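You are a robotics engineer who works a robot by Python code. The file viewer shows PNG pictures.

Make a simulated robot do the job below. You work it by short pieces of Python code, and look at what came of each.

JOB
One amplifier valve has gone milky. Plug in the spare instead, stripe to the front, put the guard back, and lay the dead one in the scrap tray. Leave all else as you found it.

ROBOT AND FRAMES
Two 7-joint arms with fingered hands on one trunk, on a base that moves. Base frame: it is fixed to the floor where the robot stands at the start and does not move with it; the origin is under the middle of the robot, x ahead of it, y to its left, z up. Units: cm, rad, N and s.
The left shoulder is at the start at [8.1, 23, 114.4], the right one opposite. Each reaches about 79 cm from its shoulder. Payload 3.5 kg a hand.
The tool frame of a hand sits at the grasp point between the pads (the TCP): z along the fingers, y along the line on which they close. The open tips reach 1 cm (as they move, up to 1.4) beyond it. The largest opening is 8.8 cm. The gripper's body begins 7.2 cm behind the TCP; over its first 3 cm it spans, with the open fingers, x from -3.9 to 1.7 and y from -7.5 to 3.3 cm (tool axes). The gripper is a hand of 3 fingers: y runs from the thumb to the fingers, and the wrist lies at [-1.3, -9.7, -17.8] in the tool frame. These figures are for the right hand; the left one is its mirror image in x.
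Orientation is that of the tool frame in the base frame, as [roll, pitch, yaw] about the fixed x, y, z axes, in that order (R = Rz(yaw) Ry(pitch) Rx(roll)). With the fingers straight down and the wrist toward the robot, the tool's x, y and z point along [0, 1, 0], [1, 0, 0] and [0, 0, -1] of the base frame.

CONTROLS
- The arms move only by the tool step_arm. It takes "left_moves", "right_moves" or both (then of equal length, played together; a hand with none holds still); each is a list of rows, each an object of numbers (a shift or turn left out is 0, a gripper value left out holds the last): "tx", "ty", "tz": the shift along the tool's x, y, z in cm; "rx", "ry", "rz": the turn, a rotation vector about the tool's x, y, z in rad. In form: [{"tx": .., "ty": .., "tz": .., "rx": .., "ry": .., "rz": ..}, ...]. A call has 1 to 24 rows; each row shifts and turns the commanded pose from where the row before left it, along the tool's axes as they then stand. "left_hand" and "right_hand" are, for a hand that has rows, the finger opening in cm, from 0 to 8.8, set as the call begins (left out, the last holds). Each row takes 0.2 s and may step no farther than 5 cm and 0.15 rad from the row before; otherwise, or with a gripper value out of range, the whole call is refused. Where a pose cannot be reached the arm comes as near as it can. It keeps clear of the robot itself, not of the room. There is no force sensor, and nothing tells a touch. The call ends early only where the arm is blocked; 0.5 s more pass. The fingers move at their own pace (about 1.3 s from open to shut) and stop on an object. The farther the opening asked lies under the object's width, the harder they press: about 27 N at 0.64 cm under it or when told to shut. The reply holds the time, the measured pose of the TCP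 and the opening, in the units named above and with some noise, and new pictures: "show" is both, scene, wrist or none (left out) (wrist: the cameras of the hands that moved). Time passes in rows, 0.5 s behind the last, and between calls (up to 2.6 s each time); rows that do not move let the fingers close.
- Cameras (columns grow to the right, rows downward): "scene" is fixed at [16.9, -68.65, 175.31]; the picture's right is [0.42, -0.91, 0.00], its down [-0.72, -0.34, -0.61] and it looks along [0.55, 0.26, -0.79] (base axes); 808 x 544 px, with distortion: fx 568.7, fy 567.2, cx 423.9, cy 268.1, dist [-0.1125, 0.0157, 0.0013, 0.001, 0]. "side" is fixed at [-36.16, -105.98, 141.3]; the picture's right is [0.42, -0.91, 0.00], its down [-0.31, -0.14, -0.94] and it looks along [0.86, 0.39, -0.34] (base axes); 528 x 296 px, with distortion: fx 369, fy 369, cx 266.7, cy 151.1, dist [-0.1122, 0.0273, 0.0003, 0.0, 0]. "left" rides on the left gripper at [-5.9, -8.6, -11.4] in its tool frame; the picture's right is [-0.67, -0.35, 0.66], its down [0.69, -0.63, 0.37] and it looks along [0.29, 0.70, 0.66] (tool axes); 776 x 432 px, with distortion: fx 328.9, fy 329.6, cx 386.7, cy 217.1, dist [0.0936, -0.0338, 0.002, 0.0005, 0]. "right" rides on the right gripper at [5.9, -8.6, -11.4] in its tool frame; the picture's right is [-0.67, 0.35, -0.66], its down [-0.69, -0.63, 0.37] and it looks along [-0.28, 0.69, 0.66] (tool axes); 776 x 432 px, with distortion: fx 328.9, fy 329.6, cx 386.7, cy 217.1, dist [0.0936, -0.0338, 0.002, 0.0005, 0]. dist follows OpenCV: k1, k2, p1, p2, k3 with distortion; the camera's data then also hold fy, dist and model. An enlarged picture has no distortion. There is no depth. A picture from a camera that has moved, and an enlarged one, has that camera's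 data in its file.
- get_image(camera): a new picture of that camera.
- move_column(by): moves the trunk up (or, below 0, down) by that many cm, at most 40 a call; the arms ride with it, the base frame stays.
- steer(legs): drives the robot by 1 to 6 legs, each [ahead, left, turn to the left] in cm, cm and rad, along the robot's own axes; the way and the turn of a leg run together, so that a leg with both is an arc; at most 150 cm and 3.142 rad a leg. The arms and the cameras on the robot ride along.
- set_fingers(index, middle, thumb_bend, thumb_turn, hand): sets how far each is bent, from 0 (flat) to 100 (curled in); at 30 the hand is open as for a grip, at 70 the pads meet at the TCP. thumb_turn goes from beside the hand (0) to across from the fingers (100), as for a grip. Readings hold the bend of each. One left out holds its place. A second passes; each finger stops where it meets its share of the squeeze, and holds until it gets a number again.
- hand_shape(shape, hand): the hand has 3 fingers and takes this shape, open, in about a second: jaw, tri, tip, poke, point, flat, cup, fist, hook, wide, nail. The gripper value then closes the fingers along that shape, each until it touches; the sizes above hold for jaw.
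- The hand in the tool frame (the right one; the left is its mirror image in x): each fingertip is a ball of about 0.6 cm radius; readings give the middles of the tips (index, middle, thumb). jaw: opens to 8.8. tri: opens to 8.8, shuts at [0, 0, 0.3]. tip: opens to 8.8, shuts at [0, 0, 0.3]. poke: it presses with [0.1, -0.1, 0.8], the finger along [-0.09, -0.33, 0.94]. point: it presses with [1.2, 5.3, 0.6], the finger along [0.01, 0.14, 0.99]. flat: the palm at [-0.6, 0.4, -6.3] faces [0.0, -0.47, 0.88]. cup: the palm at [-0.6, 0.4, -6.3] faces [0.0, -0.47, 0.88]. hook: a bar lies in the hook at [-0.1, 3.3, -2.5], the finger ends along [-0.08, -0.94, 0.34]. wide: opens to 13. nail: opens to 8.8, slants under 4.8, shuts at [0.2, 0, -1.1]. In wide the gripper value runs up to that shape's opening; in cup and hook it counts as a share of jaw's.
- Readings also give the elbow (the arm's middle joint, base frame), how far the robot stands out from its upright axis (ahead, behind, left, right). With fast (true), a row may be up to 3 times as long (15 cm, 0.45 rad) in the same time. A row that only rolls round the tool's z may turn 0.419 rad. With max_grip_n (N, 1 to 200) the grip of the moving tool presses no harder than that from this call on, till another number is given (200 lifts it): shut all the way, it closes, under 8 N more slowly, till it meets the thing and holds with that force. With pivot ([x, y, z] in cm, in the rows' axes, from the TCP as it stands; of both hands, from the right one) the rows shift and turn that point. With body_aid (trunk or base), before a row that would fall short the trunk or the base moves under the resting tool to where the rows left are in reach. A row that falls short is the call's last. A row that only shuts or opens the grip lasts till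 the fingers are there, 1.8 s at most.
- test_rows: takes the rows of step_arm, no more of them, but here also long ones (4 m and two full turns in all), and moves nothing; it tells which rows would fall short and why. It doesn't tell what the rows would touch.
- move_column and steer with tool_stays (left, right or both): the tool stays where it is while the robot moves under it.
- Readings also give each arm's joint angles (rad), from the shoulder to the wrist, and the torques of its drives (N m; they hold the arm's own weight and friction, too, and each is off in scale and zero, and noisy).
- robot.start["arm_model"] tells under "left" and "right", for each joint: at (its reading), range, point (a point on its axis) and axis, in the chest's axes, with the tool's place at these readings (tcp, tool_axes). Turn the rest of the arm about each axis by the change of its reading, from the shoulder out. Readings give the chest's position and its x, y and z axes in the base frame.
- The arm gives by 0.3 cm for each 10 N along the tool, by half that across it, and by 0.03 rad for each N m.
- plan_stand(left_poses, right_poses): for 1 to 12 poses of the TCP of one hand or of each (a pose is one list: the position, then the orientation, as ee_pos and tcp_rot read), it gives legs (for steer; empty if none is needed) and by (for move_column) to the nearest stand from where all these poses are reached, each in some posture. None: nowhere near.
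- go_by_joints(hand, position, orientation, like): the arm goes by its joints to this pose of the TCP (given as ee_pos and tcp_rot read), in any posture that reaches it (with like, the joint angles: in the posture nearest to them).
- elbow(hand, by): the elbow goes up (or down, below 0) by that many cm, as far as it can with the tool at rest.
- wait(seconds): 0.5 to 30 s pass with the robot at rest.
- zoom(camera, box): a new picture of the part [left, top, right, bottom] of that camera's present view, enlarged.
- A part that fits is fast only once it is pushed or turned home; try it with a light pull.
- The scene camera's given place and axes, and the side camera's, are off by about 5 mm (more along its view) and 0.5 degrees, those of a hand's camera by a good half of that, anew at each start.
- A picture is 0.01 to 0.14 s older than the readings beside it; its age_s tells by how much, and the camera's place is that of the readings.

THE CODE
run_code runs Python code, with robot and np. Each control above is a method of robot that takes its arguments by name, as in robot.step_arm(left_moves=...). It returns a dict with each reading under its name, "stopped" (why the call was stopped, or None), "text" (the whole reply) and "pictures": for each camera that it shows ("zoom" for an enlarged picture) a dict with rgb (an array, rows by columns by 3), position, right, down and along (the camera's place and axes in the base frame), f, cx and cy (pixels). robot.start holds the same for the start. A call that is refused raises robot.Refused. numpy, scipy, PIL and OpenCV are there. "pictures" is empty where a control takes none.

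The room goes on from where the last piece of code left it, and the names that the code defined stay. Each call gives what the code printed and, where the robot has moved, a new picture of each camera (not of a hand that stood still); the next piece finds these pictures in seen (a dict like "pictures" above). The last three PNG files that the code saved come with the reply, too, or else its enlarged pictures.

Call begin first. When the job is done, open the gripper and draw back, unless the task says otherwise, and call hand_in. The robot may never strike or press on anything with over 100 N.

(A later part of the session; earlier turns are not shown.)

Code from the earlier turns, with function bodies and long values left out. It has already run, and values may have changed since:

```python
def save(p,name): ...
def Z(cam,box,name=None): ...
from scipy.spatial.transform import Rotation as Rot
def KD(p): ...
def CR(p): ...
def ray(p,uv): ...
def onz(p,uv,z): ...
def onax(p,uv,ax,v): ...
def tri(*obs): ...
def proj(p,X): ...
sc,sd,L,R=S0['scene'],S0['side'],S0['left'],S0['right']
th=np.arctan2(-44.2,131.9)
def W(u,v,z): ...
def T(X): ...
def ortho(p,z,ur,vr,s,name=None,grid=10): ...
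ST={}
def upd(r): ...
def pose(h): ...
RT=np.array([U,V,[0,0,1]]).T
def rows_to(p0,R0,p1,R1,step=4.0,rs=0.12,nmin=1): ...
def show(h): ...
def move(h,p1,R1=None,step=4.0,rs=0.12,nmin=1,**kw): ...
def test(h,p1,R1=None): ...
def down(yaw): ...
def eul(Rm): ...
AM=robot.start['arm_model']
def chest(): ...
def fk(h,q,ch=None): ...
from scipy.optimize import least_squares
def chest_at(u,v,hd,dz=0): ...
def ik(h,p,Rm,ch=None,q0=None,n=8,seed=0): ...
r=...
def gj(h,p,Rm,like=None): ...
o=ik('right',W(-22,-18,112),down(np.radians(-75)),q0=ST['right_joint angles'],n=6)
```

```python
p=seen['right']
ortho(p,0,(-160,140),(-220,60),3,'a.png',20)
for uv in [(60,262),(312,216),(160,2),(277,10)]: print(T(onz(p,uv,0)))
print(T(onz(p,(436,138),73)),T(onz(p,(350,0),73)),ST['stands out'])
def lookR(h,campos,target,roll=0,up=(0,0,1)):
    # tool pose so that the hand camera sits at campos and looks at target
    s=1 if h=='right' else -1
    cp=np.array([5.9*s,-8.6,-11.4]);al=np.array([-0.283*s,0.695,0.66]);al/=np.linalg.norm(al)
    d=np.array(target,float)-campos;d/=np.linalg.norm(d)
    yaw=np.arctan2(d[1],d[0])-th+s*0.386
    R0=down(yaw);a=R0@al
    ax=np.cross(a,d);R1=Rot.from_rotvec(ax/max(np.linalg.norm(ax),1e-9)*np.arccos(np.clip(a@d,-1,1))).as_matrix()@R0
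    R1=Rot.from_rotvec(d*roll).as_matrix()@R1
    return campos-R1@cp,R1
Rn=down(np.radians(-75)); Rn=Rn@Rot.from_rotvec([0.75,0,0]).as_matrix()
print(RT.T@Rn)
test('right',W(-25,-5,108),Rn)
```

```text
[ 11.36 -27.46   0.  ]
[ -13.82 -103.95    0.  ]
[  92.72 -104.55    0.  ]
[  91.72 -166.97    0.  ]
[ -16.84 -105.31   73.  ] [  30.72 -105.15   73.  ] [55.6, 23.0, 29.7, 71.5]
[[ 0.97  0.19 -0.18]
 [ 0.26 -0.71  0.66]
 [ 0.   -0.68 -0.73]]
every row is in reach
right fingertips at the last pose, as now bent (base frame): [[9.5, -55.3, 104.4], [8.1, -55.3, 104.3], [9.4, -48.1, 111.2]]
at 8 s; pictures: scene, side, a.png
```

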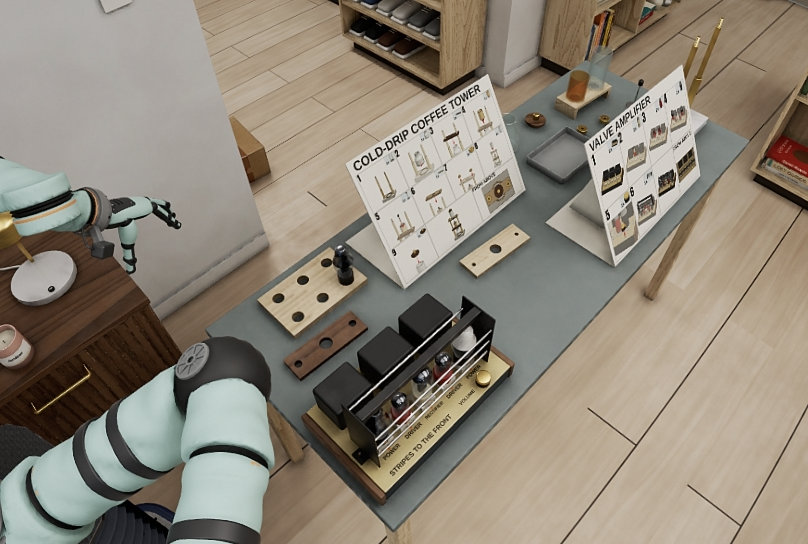

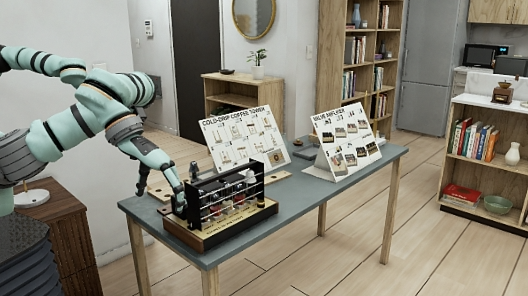

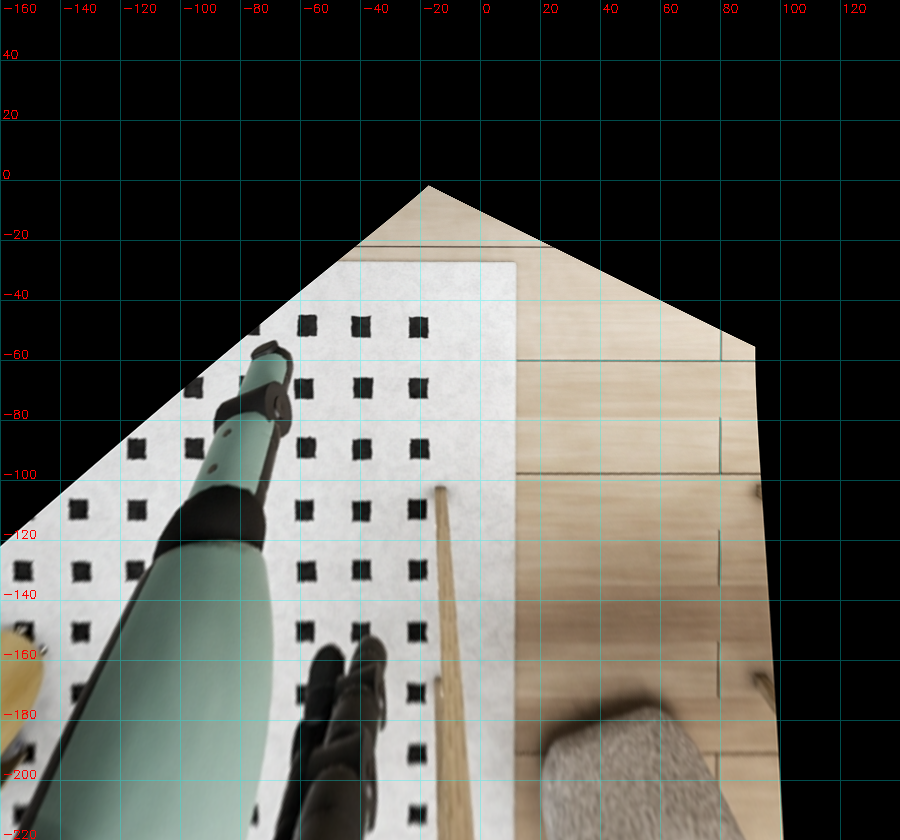

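```python
move('right',W(-25,-5,108),Rn)
p=robot.get_image(camera='right')['pictures']['right']
ortho(p,10,(-130,50),(-70,100),4,'a.png',10)
```

```text
err [-0.01  0.03 -0.16] rot [-0.  0. -0.]
at 10 s; pictures: scene, right, side, a.png
```

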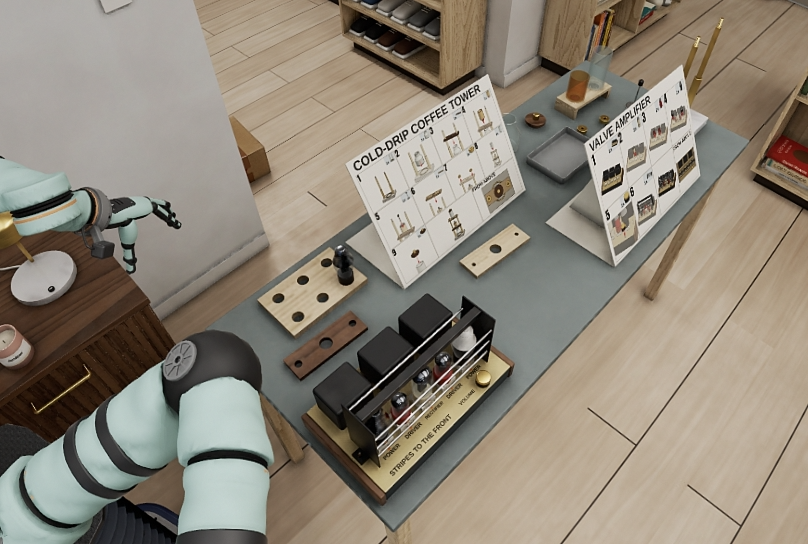

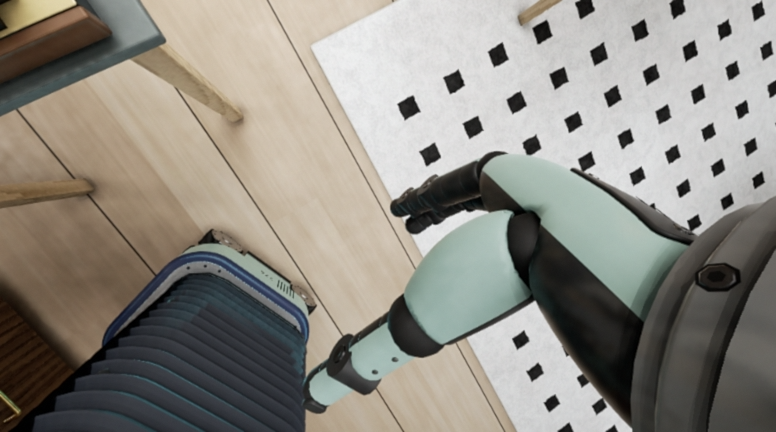

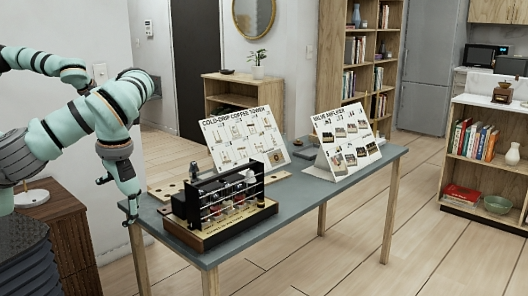

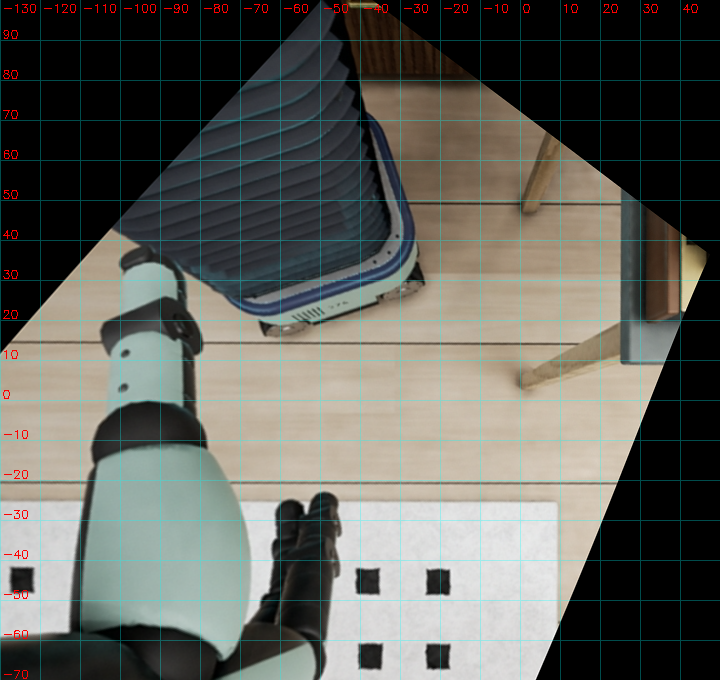

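```python
def rob():
    x,y,hd=ST['robot x, y, heading'];t=T([x,y,0]);return t[0],t[1],hd-th
Rf=Rot.from_euler('xyz',[np.pi,0,np.pi/2]).as_matrix()
o=ik('right',np.array([46,-22,110.]),Rf,q0=[2.28,0.58,-1.79,2.0,1.67,-1.48,2.63],n=1)
print(o)
move('right',W(-25,-5,113),down(np.radians(-60)))
gj('right',np.array([46,-22,110.]),Rf,o[0][3])
print(ST['stands out'],rob())
```

```text
[(np.False_, np.float64(0.0045193759824787546), np.float64(0.0006904566417740224), array([ 1.85,  1.52, -1.18,  2.22,  1.97, -1.69,  1.69]))]
err [ 0.09 -0.28  0.11] rot [-0.    0.01  0.01]
Traceback (most recent call last):
  File "code13", line 8, in <module>
    gj('right',np.array([46,-22,110.]),Rf,o[0][3])
    ~~^^^^^^^^^^^^^^^^^^^^^^^^^^^^^^^^^^^^^^^^^^^^
  File "code10", line 4, in gj
    r=upd(robot.go_by_joints(hand=h,position=[float(a) for a in p],orientation=eul(Rm),**kw))
          ~~~~~~~~~~~~~~~~~~^^^^^^^^^^^^^^^^^^^^^^^^^^^^^^^^^^^^^^^^^^^^^^^^^^^^^^^^^^^^^^^^
Refused: it found no way there; nothing moved
at 12 s; pictures: scene, right, side
```

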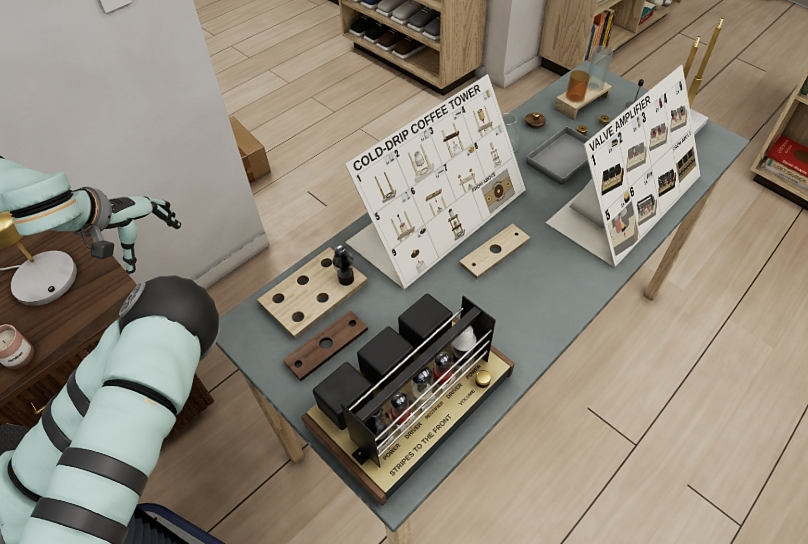

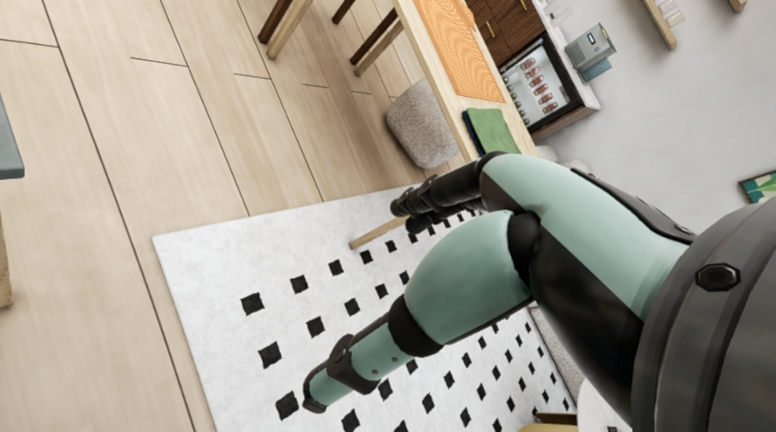

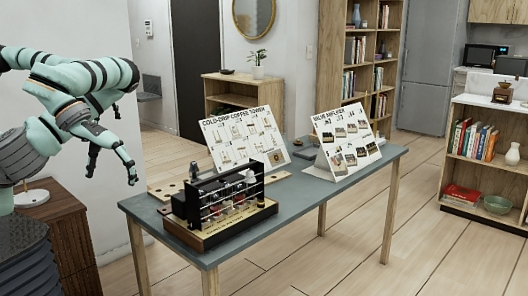

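```python
def drive(u,v,**kw):
    a,b,hd=rob();d=np.array([u-a,v-b])
    leg=[float(d@[np.cos(hd),np.sin(hd)]),float(d@[-np.sin(hd),np.cos(hd)]),0.0]
    r=upd(robot.steer(legs=[leg],**kw));print(leg,'->',np.round(rob(),3));return r
def turn(hd,**kw):
    r=upd(robot.steer(legs=[[0,0,float(hd-rob()[2])]],**kw));print(np.round(rob(),3));return r
drive(-50,-36)
show('right');show('left');print(ST['chest position'],ST['chest axes'])
```

```text
[-24.17087208563341, -73.32607974772634, 0.0] -> [-50.02 -37.3    0.33]
right T [-24.16 -83.25 113.4 ] x [ 0.86  0.51 -0.  ] y [ 0.51 -0.86  0.  ] z [-0.   -0.01 -1.  ] open 8.78 q [2.147, 0.819, 1.117, 2.398, -1.042, -1.861, -0.969] elbow [ -8.35 -60.48 129.59]
left T [ -0.84 -28.15 110.23] x [-0.33  0.95  0.  ] y [0.95 0.33 0.  ] z [ 0.  0. -1.] open 8.75 q [2.389, 0.527, -1.611, 1.627, -2.049, 1.597, -2.002] elbow [-26.16  -7.48 132.52]
[-20.65, -73.16, 112.55] [[0.9824, 0.0047, -0.1868], [-0.0072, 0.9999, -0.0126], [0.1868, 0.0137, 0.9823]]
at 17 s; pictures: scene, right, left, side
```

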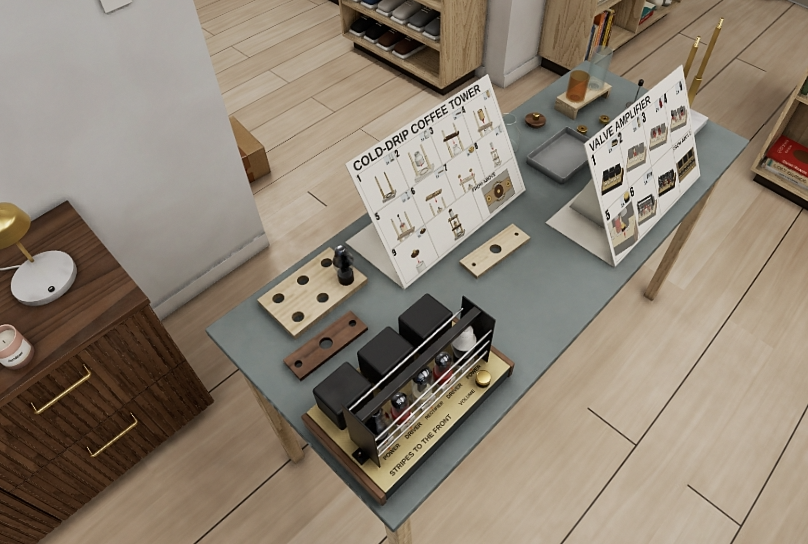

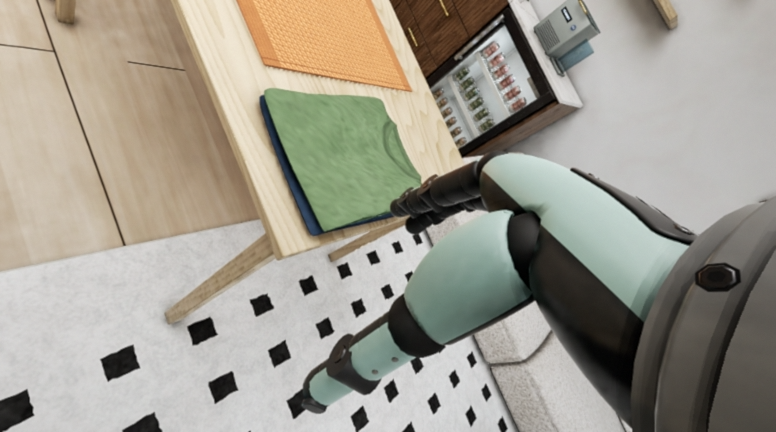

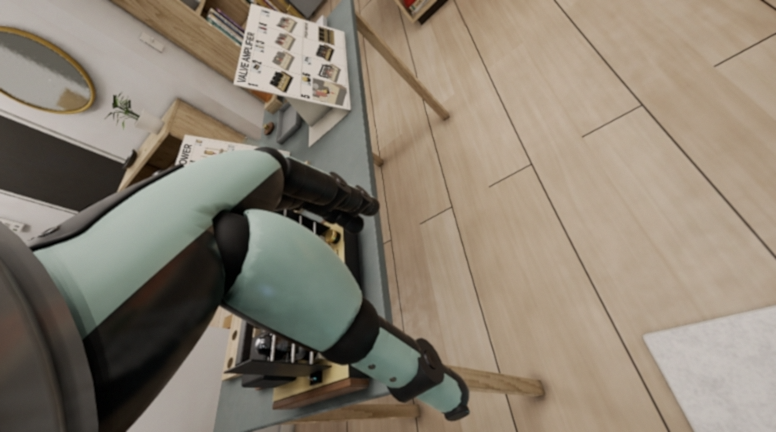

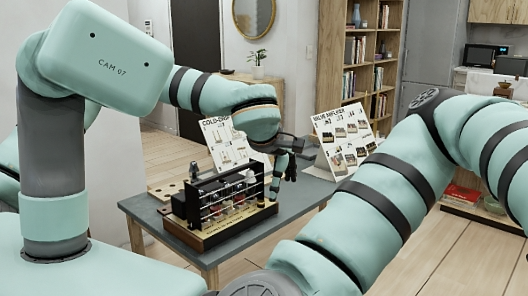

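```python
def rel(x,y,z):
    a,b,hd=ST['robot x, y, heading'];return np.array([a,b,0])+Rot.from_euler('z',hd).as_matrix()@np.array([x,y,z])
def relR(yaw): return down(rob()[2]+yaw)
move('left',rel(46,20,110),relR(0));show('left')
move('right',rel(25,-55,110),relR(-0.9));show('right')
o=ik('right',rel(45,-28,110),relR(0),q0=[1.85,1.52,-1.18,2.22,1.97,-1.69,1.69],n=1);print(o)
try: gj('right',rel(45,-28,110),relR(0),o[0][3])
except robot.Refused as e: print(e)
```

```text
err [ 0.12  0.28 -0.1 ] rot [ 0. -0. -0.]
left T [-13.04  -3.08 109.9 ] x [-0.33  0.95  0.  ] y [0.95 0.33 0.  ] z [ 0.  0. -1.] open 8.75 q [2.34, 1.47, -1.695, 2.285, -2.084, 1.51, -2.255] elbow [-44.34  12.54 129.54]
err [-0.33 -0.43 -0.25] rot [-0. -0.  0.]
right T [ -8.63 -81.62 109.75] x [ 0.53  0.84 -0.  ] y [ 0.84 -0.53  0.  ] z [ 0. -0. -1.] open 8.78 q [2.103, 0.567, 1.508, 2.246, -0.831, -1.826, -0.972] elbow [ -6.84 -53.42 126.79]
[(np.False_, np.float64(0.004824292589404978), np.float64(0.0007404403740537941), array([ 1.1 ,  1.74, -0.42,  2.26,  2.02, -1.64,  1.44]))]
it found no way there; nothing moved
at 21 s; pictures: scene, right, left, side
```

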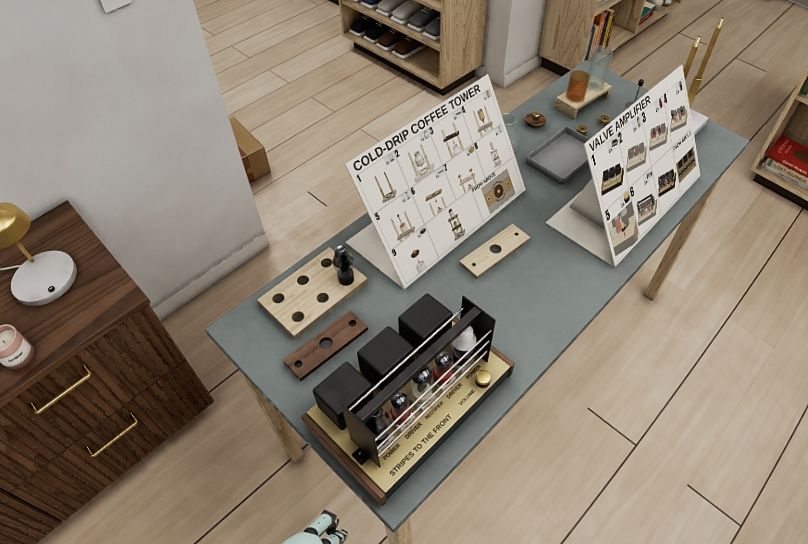

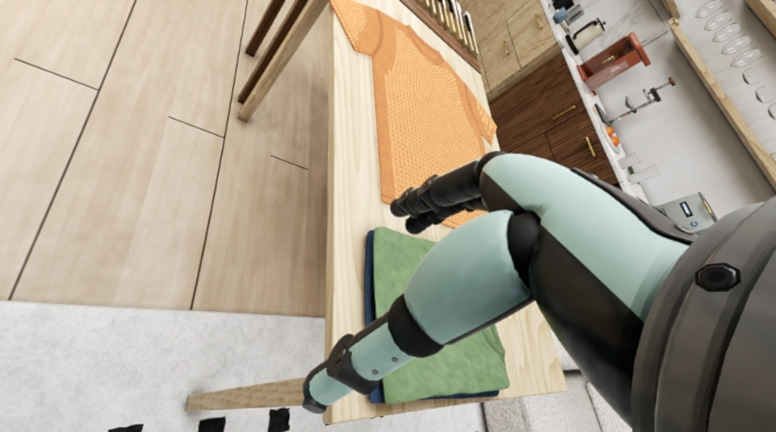

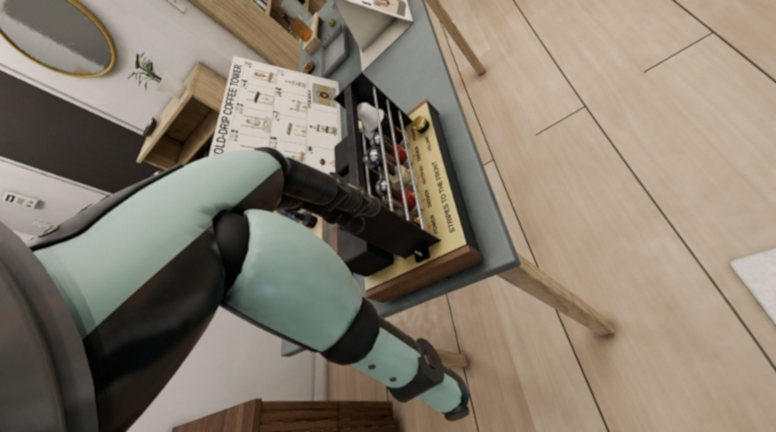

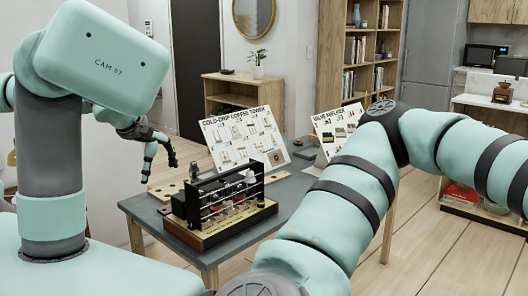

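```python
qa=[1.99,0.951,1.339,2.03,-1.005,-1.623,-0.571];qb=[1.25,2.524,-0.796,2.347,2.382,-1.079,0.672]
def gq(h,q):
    p,Rm,_=fk(h,q);Rm=Rot.from_matrix(Rm).as_matrix()
    try: gj(h,p,Rm,q);return True
    except robot.Refused as e: print(e);return False
print(T(fk('right',qa)[0]),T(fk('right',qb)[0]))
gq('right',qa)
gq('right',qb)
```

```text
[-20.63 -94.07 113.76] [ -5.   -60.07 113.11]
right T [-20.51 -94.04 113.73] x [ 0.96  0.27 -0.  ] y [ 0.27 -0.96  0.02] z [ 0.   -0.02 -1.  ] open 8.78 q [2.004, 0.956, 1.323, 2.032, -1.005, -1.634, -0.574] elbow [ -7.96 -65.13 125.73]
it found no way there; nothing moved
at 23 s; pictures: scene, right, side
```

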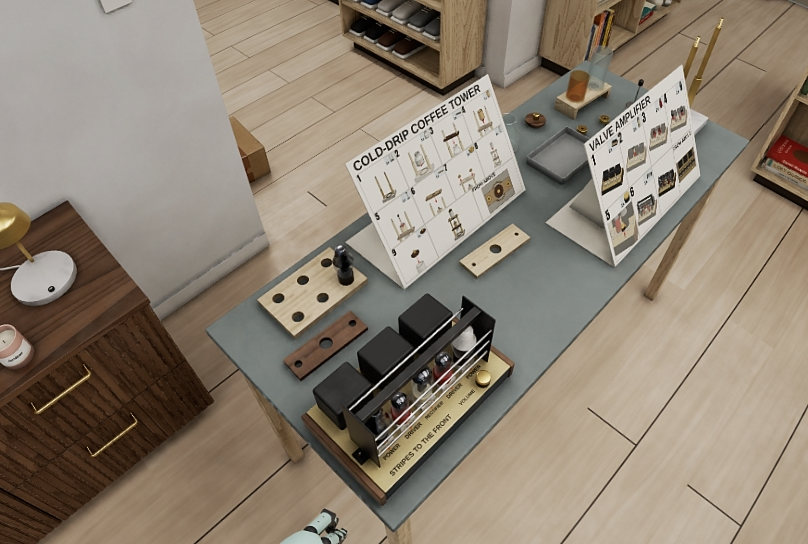

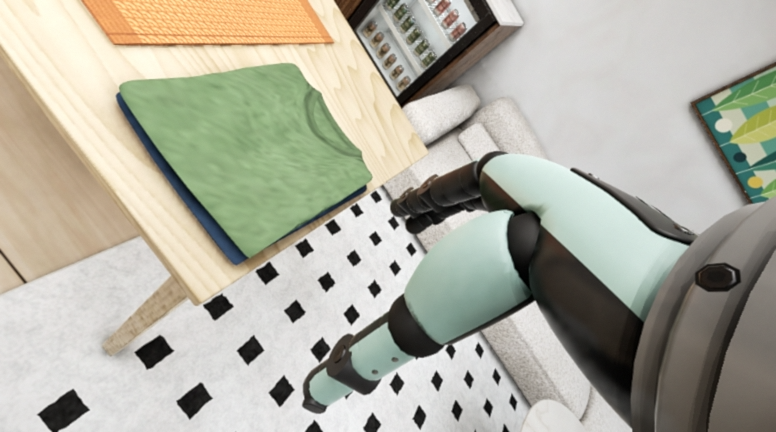

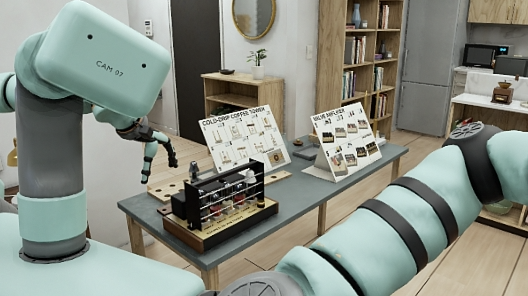

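```python
q0=np.array(ST['right_joint angles']);q1=np.array([1.85,1.3,-1.2,2.1,1.9,-1.69,1.9])
for s in np.linspace(0,1,9):
    q=q0+(q1-q0)*s;p,Rm,pts=fk('right',q);print(round(s,2),T(p),'z',(RT.T@Rm)[:,2],'elbow',T(pts[3]),'wrist',T(pts[5]))
```

```text
0.0 [-20.85 -93.91 114.  ] z [ 0.   -0.02 -1.  ] elbow [ -6.88 -62.7  126.45] wrist [-24.7  -84.62 131.63]
0.12 [-21.76 -96.97 129.75] z [ 0.31 -0.5  -0.81] elbow [ -7.33 -63.49 126.86] wrist [-27.73 -79.82 138.79]
0.25 [-21.87 -91.79 146.86] z [ 0.52 -0.79 -0.32] elbow [ -7.67 -64.06 127.12] wrist [-28.89 -72.92 144.34]
0.38 [-19.07 -78.39 159.85] z [ 0.69 -0.7   0.17] elbow [ -7.88 -64.5  127.18] wrist [-27.99 -64.82 147.68]
0.5 [-12.78 -60.6  163.98] z [ 0.88 -0.31  0.36] elbow [ -7.95 -64.89 127.  ] wrist [-25.16 -56.54 148.43]
0.62 [ -4.62 -44.12 157.67] z [0.99 0.08 0.12] elbow [ -7.93 -65.34 126.57] wrist [-20.78 -49.08 146.46]
0.75 [  2.3  -33.65 143.18] z [ 0.88  0.26 -0.39] elbow [ -7.88 -65.93 125.9 ] wrist [-15.49 -43.33 141.92]
0.88 [  5.13 -30.86 125.33] z [ 0.5   0.2  -0.84] elbow [ -7.88 -66.72 125.03] wrist [-10.07 -39.95 135.23]
1.0 [  2.8  -34.17 109.16] z [-0.05  0.09 -0.99] elbow [ -7.99 -67.74 124.02] wrist [ -5.35 -39.29 127.03]
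at 23 s; pictures: none, as the robot has not moved
```

```python
for s in [.25,.5,.75,1]:
    if not gq('right',q0+(q1-q0)*s): break
```

```text
right T [-22.09 -91.73 146.92] x [0.79 0.3  0.54] y [-0.33 -0.53  0.78] z [ 0.51 -0.8  -0.32] open 8.78 q [2.525, 0.518, 0.923, 2.082, -0.668, -0.923, -0.782] elbow [-15.94 -51.4  138.16]
it found no way there; nothing moved
at 25 s; pictures: scene, right, side
```

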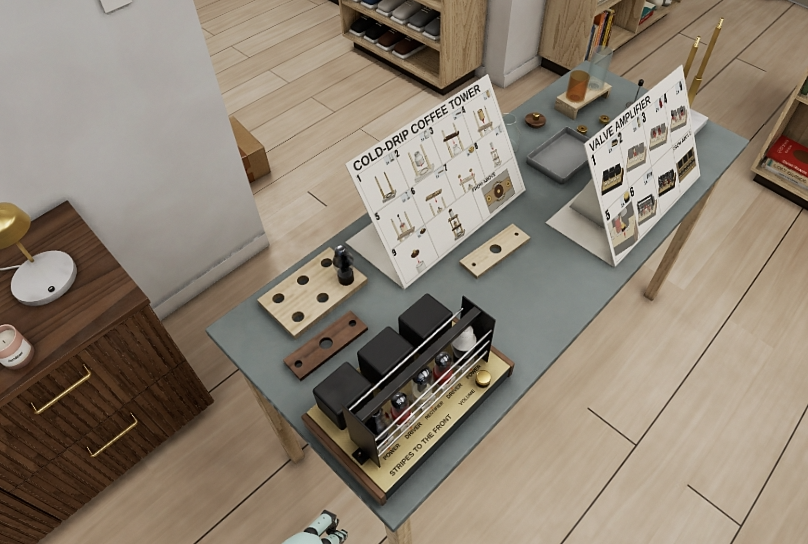

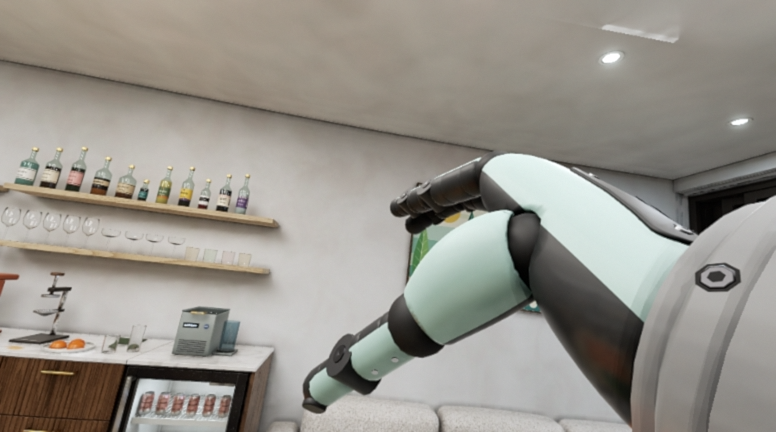

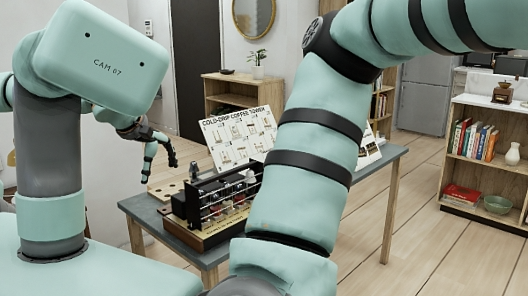

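```python
ch=chest_at(32,-28,np.radians(105))
for h,name,P,yaw in [('left','guard',(18,11,96),90),('left','guard up',(18,11,111),90),('left','park',(53,14,89),90),('right','dead',(28,11,91),90),('right','dead up',(28,11,103),90),('right','spare',(28.7,43.5,84),90),('right','spare',(28.7,43.5,84),45),('right','spare',(28.7,43.5,84),135)]:
    for q0_ in [[1.85,.9,-1.3,2.1,1.7,-1.7,2.3],[2.0,.9,-1.6,2.0,-1.9,1.5,-2.1]]:
        o=ik(h,W(*P),down(np.radians(yaw)),ch,q0=q0_,n=1)[0]
        print(h,name,yaw,round(o[2],2),o[3],T(fk(h,o[3],ch)[2][3]))
q0=np.array(ST['right_joint angles']);q1=np.array([2.2,1.4,-1.6,2.2,-2.0,1.5,-2.2])
for s in np.linspace(0,1,9):
    q=q0+(q1-q0)*s;p,Rm,pts=fk('right',q);print(round(s,2),T(p),'z',(RT.T@Rm)[:,2],'elbow',T(pts[3]),'wrist',T(pts[5]))
```

```text
left guard 90 0.0 [ 1.75  0.88 -1.38  2.32  1.52 -1.72  2.16] [-11.45  -2.47 117.89]
left guard 90 0.0 [ 2.13  0.87 -1.78  2.32 -2.47  1.33 -1.69] [ -8.33  -3.61 126.95]
left guard up 90 0.0 [ 2.14  1.01 -1.29  2.17  2.   -1.69  1.95] [-10.83  -6.81 128.7 ]
left guard up 90 0.0 [ 2.28  1.03 -1.46  2.18 -2.05  1.53 -2.14] [-10.11  -8.56 131.52]
left park 90 0.0 [ 2.02 -0.37 -1.49  1.    1.56 -1.57  2.12] [ 24.28  -0.95 113.46]
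left park 90 0.0 [ 2.24 -0.38 -1.69  1.   -2.12  1.34 -1.8 ] [ 25.9   -2.37 117.45]
right dead 90 0.0 [ 2.02  0.71 -1.8   2.35  1.64 -1.8   2.98] [ 50.11  14.71 123.34]
right dead 90 0.0 [ 2.23  0.64 -1.99  2.35 -2.47  1.54 -1.07] [ 47.25  12.18 128.38]
right dead up 90 0.0 [ 2.36  0.89 -1.71  2.34  1.98 -1.7   2.7 ] [ 53.98   9.63 132.86]
right dead up 90 0.0 [ 2.33  0.89 -1.68  2.34 -2.22  1.74 -1.49] [ 54.1   10.09 132.24]
right spare 90 0.0 [ 1.38  0.58 -1.14  1.04  1.14 -1.35  1.51] [ 51.77  15.42 105.24]
right spare 90 0.0 [ 1.74  0.6  -1.9   1.04 -2.14  0.95 -2.03] [ 49.24  16.27 113.86]
right spare 45 0.01 [ 1.55  0.19 -1.11  0.35  1.19 -1.69  2.12] [ 39.1   12.65 106.77]
right spare 45 0.01 [ 1.68  0.19 -1.91  0.35 -2.12  1.52 -1.91] [ 38.57  12.76 108.61]
right spare 135 0.0 [ 1.31  0.64 -0.98  0.94  1.54 -1.01  0.25] [ 54.23  15.12 104.32]
right spare 135 2.16 [ 1.69  0.75 -1.86  1.11 -1.57  0.5  -2.98] [ 53.94  16.37 113.82]
0.0 [-22.53 -91.61 147.07] z [ 0.51 -0.8  -0.32] elbow [-15.19 -48.56 138.31] wrist [-29.46 -72.71 144.48]
0.12 [-40.34 -87.89 150.54] z [-0.05 -0.96 -0.27] elbow [-14.37 -51.14 138.11] wrist [-35.56 -68.57 146.6 ]
0.25 [-53.8  -75.07 152.98] z [-0.59 -0.77 -0.21] elbow [-13.61 -53.57 137.63] wrist [-38.98 -62.13 148.05]
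0.38 [-58.74 -56.52 153.27] z [-0.93 -0.32 -0.21] elbow [-12.88 -55.93 136.88] wrist [-39.11 -54.57 148.52]
0.5 [-53.64 -37.7  150.23] z [-0.93  0.2  -0.29] elbow [-12.19 -58.31 135.85] wrist [-35.92 -47.24 147.68]
0.62 [-40.47 -24.19 143.25] z [-0.68  0.56 -0.47] elbow [-11.61 -60.8  134.55] wrist [-29.98 -41.45 145.2 ]
0.75 [-23.89 -19.65 132.8 ] z [-0.34  0.62 -0.7 ] elbow [-11.24 -63.46 132.98] wrist [-22.36 -38.19 140.92]
0.88 [ -9.42 -24.61 120.51] z [-0.12  0.4  -0.91] elbow [-11.23 -66.31 131.18] wrist [-14.46 -38.01 134.89]
1.0 [ -1.29 -36.57 108.71] z [-0.14  0.03 -0.99] elbow [-11.72 -69.32 129.22] wrist [ -7.77 -40.92 127.44]
at 25 s; pictures: none, as the robot has not moved
```

```python
ws=[np.array(ST['right_joint angles']),np.array([2.2,.7,.6,1.1,-.9,-.4,-1.0]),np.array([2.1,.8,-.4,.9,-1.3,.4,-1.5]),np.array([2.15,.9,-1.4,1.1,-1.9,1.0,-2.0]),np.array([2.2,1.4,-1.6,2.2,-2.0,1.5,-2.2])]
for a,b in zip(ws[:-1],ws[1:]):
  for s in [.5,1]:
    q=a+(b-a)*s;p,Rm,pts=fk('right',q);print(round(s,2),T(p),'z',(RT.T@Rm)[:,2],'elbow',T(pts[3]),'wrist',T(pts[5]))
```

```text
0.5 [-15.16 -87.15 163.9 ] z [ 0.23 -0.97 -0.08] elbow [-11.6  -50.74 135.3 ] wrist [-20.01 -69.31 155.55]
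1 [  1.6  -77.31 171.9 ] z [ 0.09 -0.95  0.31] elbow [ -8.77 -53.21 131.94] wrist [ -4.81 -63.52 158.46]
0.5 [ -1.76 -54.83 179.43] z [-0.34 -0.41  0.85] elbow [ -8.25 -53.43 131.15] wrist [ -2.58 -52.47 159.3 ]
1 [  6.1  -31.28 170.23] z [-0.35  0.47  0.81] elbow [ -7.4  -53.68 129.74] wrist [  3.6  -43.59 154.28]
0.5 [ 10.81 -17.1  151.97] z [-0.19  0.98  0.09] elbow [ -7.35 -54.09 129.67] wrist [  4.72 -36.16 148.59]
1 [ 20.34 -19.7  129.27] z [ 0.14  0.71 -0.69] elbow [ -7.13 -55.1  129.26] wrist [  8.48 -33.02 138.96]
0.5 [ 10.55 -25.96 119.18] z [-0.    0.41 -0.91] elbow [ -8.71 -62.43 129.81] wrist [  1.3  -35.88 134.27]
1 [ -1.29 -36.57 108.71] z [-0.14  0.03 -0.99] elbow [-11.72 -69.32 129.22] wrist [ -7.77 -40.92 127.44]
at 25 s; pictures: none, as the robot has not moved
```

```python
for q in ws[1:]:
    if not gq('right',q): break
```

```text
right T [  1.38 -77.31 171.97] x [ 0.92 -0.04 -0.38] y [0.38 0.3  0.87] z [ 0.08 -0.95  0.3 ] open 8.78 q [2.203, 0.712, 0.56, 1.105, -0.92, -0.44, -0.93] elbow [ -9.72 -56.18 131.74]
right T [  6.28 -31.36 170.24] x [ 0.37 -0.72  0.58] y [0.86 0.51 0.09] z [-0.36  0.47  0.81] open 8.78 q [2.112, 0.799, -0.393, 0.899, -1.311, 0.412, -1.501] elbow [ -8.15 -56.04 129.07]
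right T [ 20.64 -19.61 128.9 ] x [-0.1   0.7   0.71] y [ 0.99 -0.02  0.16] z [ 0.13  0.71 -0.69] open 8.78 q [2.147, 0.901, -1.384, 1.107, -1.908, 1.018, -2.005] elbow [ -8.09 -57.64 128.63]
right T [ -1.15 -36.55 108.69] x [-0.27  0.96  0.07] y [ 0.95  0.27 -0.12] z [-0.14  0.03 -0.99] open 8.78 q [2.19, 1.401, -1.574, 2.21, -2.007, 1.52, -2.199] elbow [-12.22 -71.74 128.07]
at 33 s; pictures: scene, right, side
```

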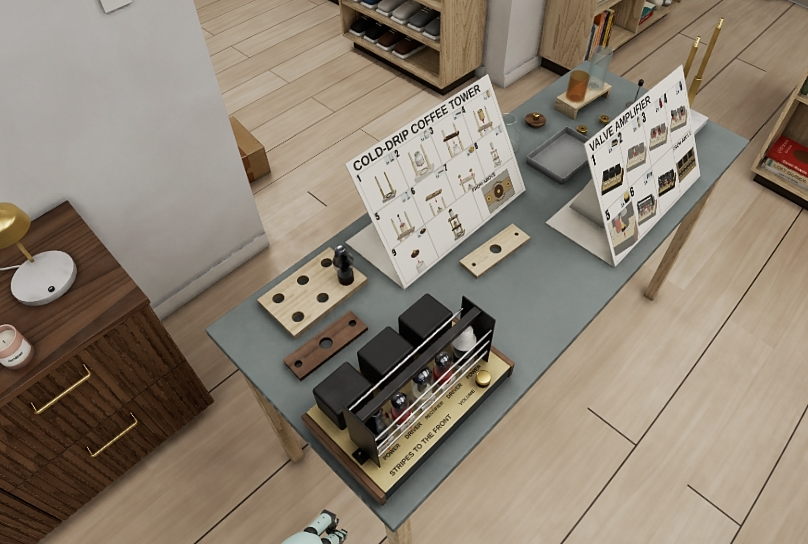

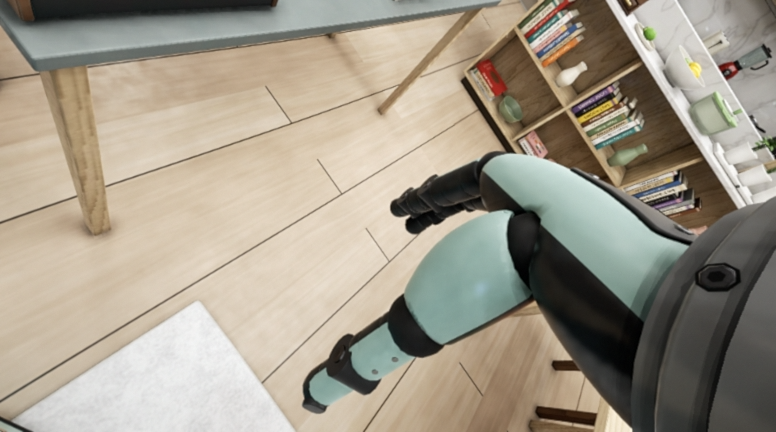

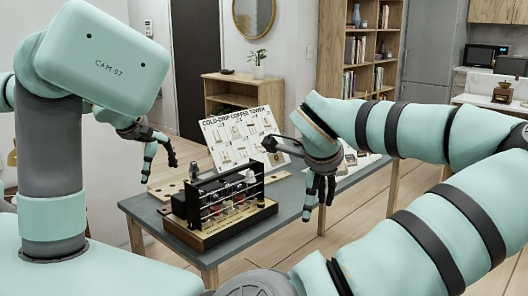

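```python
move('right',rel(46,-18,110),relR(0))
turn(np.radians(100))
drive(35,-44)
show('right');show('left');print(ST['chest position'],ST['chest axes'],ST['stands out'])
```

```text
err [ 0.16  0.06 -0.05] rot [-0.    0.01  0.  ]
[-50.14 -37.7    1.75]
[-21.398349722397356, -82.64521746808691, 0.0] -> [ 37.97 -42.27   1.77]
right T [ 46.94   6.18 109.51] x [-0.98 -0.2  -0.  ] y [-0.2   0.98 -0.  ] z [ 0. -0. -1.] open 8.78 q [2.229, 1.429, -1.599, 2.238, -2.112, 1.532, -2.269] elbow [ 78.08 -10.5  128.23]
left T [  9.16  -1.3  109.61] x [-0.98 -0.2   0.  ] y [-0.2   0.98 -0.  ] z [-0. -0. -1.] open 8.75 q [2.32, 1.499, -1.728, 2.243, -2.07, 1.457, -2.304] elbow [-11.18 -30.79 128.81]
[57.63, -104.76, 112.0] [[0.1235, 0.9766, -0.1761], [-0.9921, 0.1255, 0.0], [0.0221, 0.1747, 0.9844]] [52.3, 25.5, 53.3, 52.2]
at 44 s; pictures: scene, right, left, side
```

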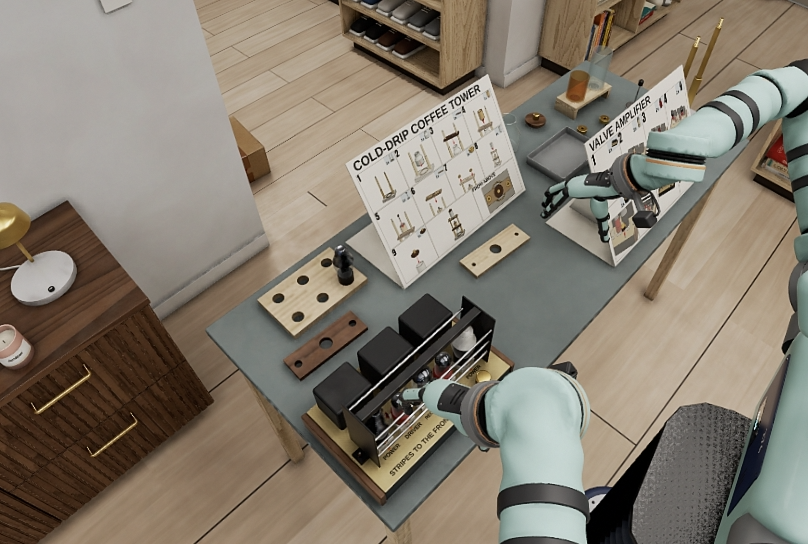

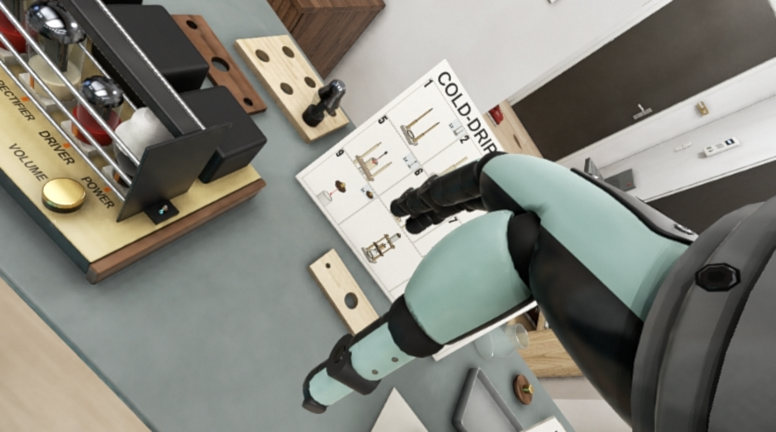

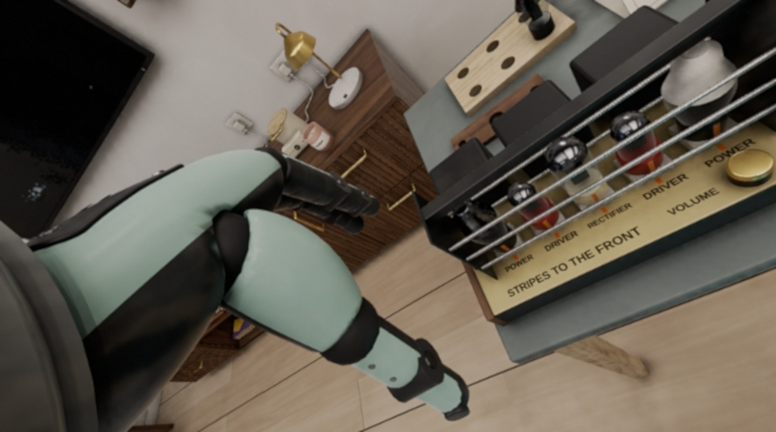

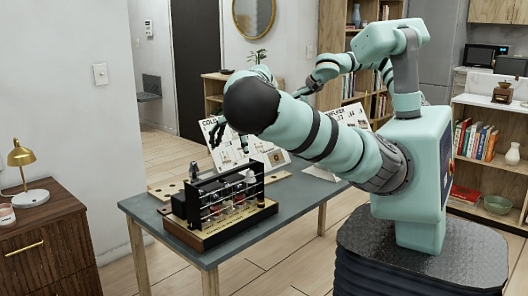

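```python
s1=seen['scene'];s2=seen['side']
print(tri((s1,(680,406)),(s2,(385,203))))
for z in [70,75,80]:
    print(z,[T(onz(s1,uv,z))[:2] for uv in [(680,406),(665,422),(606,524),(745,412)]],[T(onz(s2,uv,z))[:2] for uv in [(337,240),(345,222),(365,205),(345,257),(440,285),(500,285),(510,245)]])
ortho(s1,73,(-10,80),(-60,20),8,'a.png',10)
zr=Z('right',[0,0,300,260],'b.png');zl=Z('left',[400,0,776,330],'c.png')
```

```text
(array([ 72.23, -94.69,  85.9 ]), array([2.97, 2.97]))
70 [array([ 56.45, -24.2 ]), array([ 51.31, -23.64]), array([ 26.96, -25.73]), array([ 64.49, -35.08])] [array([ 44.88, -14.6 ]), array([ 57.17, -10.15]), array([74.41, -9.03]), array([ 38.3 , -21.94]), array([ 44.87, -50.29]), array([ 56.42, -64.23]), array([ 81.87, -62.13])]
75 [array([ 53.18, -23.93]), array([ 48.28, -23.39]), array([ 25.09, -25.39]), array([ 60.85, -34.29])] [array([ 38.17, -18.54]), array([ 49.6 , -14.41]), array([ 65.63, -13.36]), array([ 32.05, -25.36]), array([ 38.16, -51.73]), array([ 48.9 , -64.69]), array([ 72.56, -62.74])]
80 [array([ 49.91, -23.66]), array([ 45.26, -23.15]), array([ 23.22, -25.05]), array([ 57.2 , -33.51])] [array([ 31.46, -22.48]), array([ 42.03, -18.66]), array([ 56.85, -17.69]), array([ 25.8 , -28.79]), array([ 31.45, -53.16]), array([ 41.38, -65.15]), array([ 63.26, -63.35])]
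at 44 s; pictures: a.png, b.png, c.png
```

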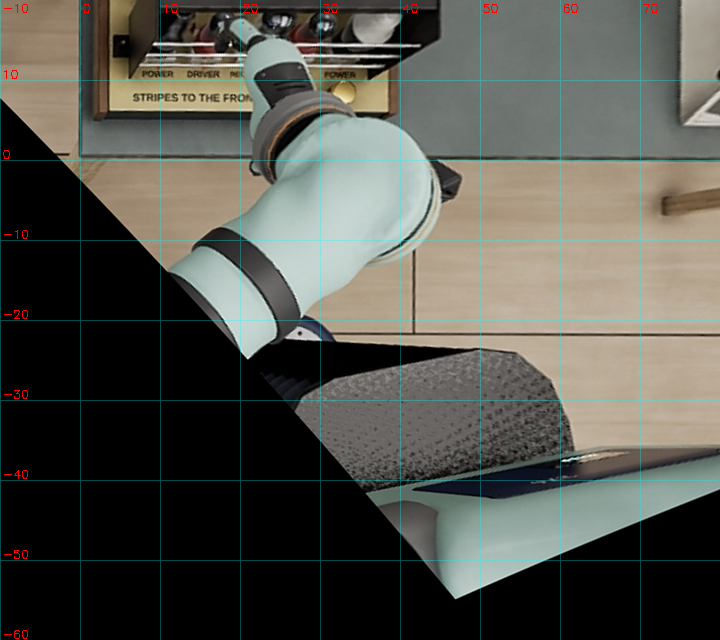

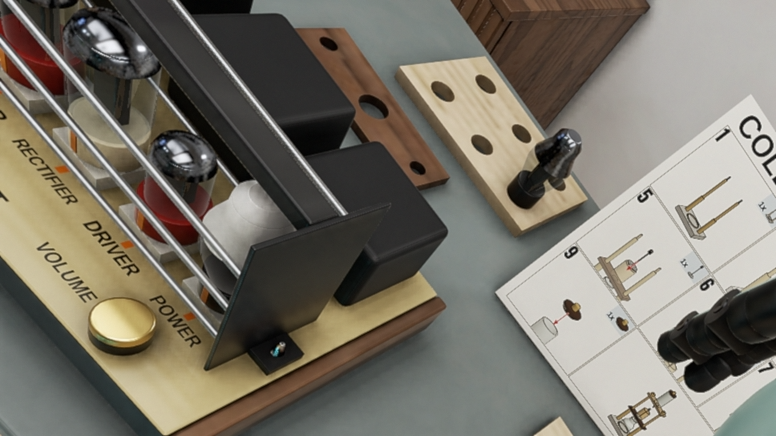

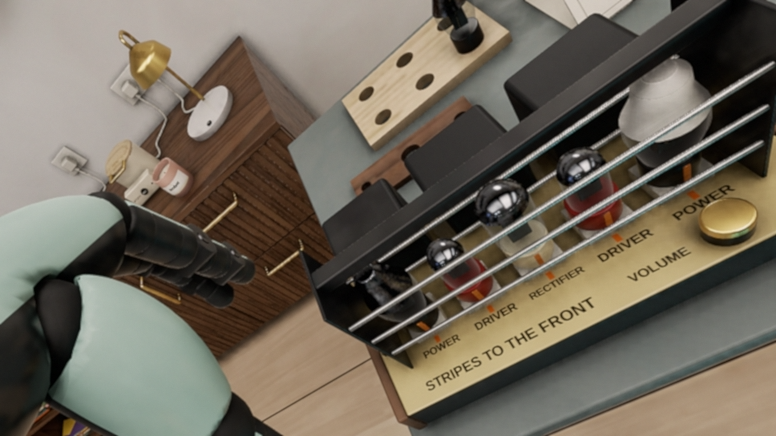

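```python
ref_scene=sc
drive(35,-27)
show('right');show('left');print(ST['chest position'],ST['chest axes'],ST['stands out'])
```

```text
[15.552300653593182, -0.05569582490146847, 0.0] -> [ 35.22 -27.42   1.77]
right T [ 44.08  21.29 109.34] x [-0.98 -0.2  -0.  ] y [-0.2   0.98 -0.  ] z [ 0. -0. -1.] open 8.78 q [2.229, 1.429, -1.599, 2.238, -2.11, 1.532, -2.269] elbow [ 75.01   4.25 128.34]
left T [  6.3   13.72 109.39] x [-0.98 -0.2   0.  ] y [-0.2   0.98 -0.  ] z [-0. -0. -1.] open 8.75 q [2.32, 1.499, -1.728, 2.243, -2.068, 1.457, -2.304] elbow [-14.11 -15.99 128.8 ]
[59.48, -89.39, 112.03] [[0.1235, 0.9763, -0.178], [-0.9921, 0.1255, 0.0], [0.0223, 0.1766, 0.984]] [52.5, 25.3, 53.3, 52.2]
at 45 s; pictures: scene, right, left, side
```

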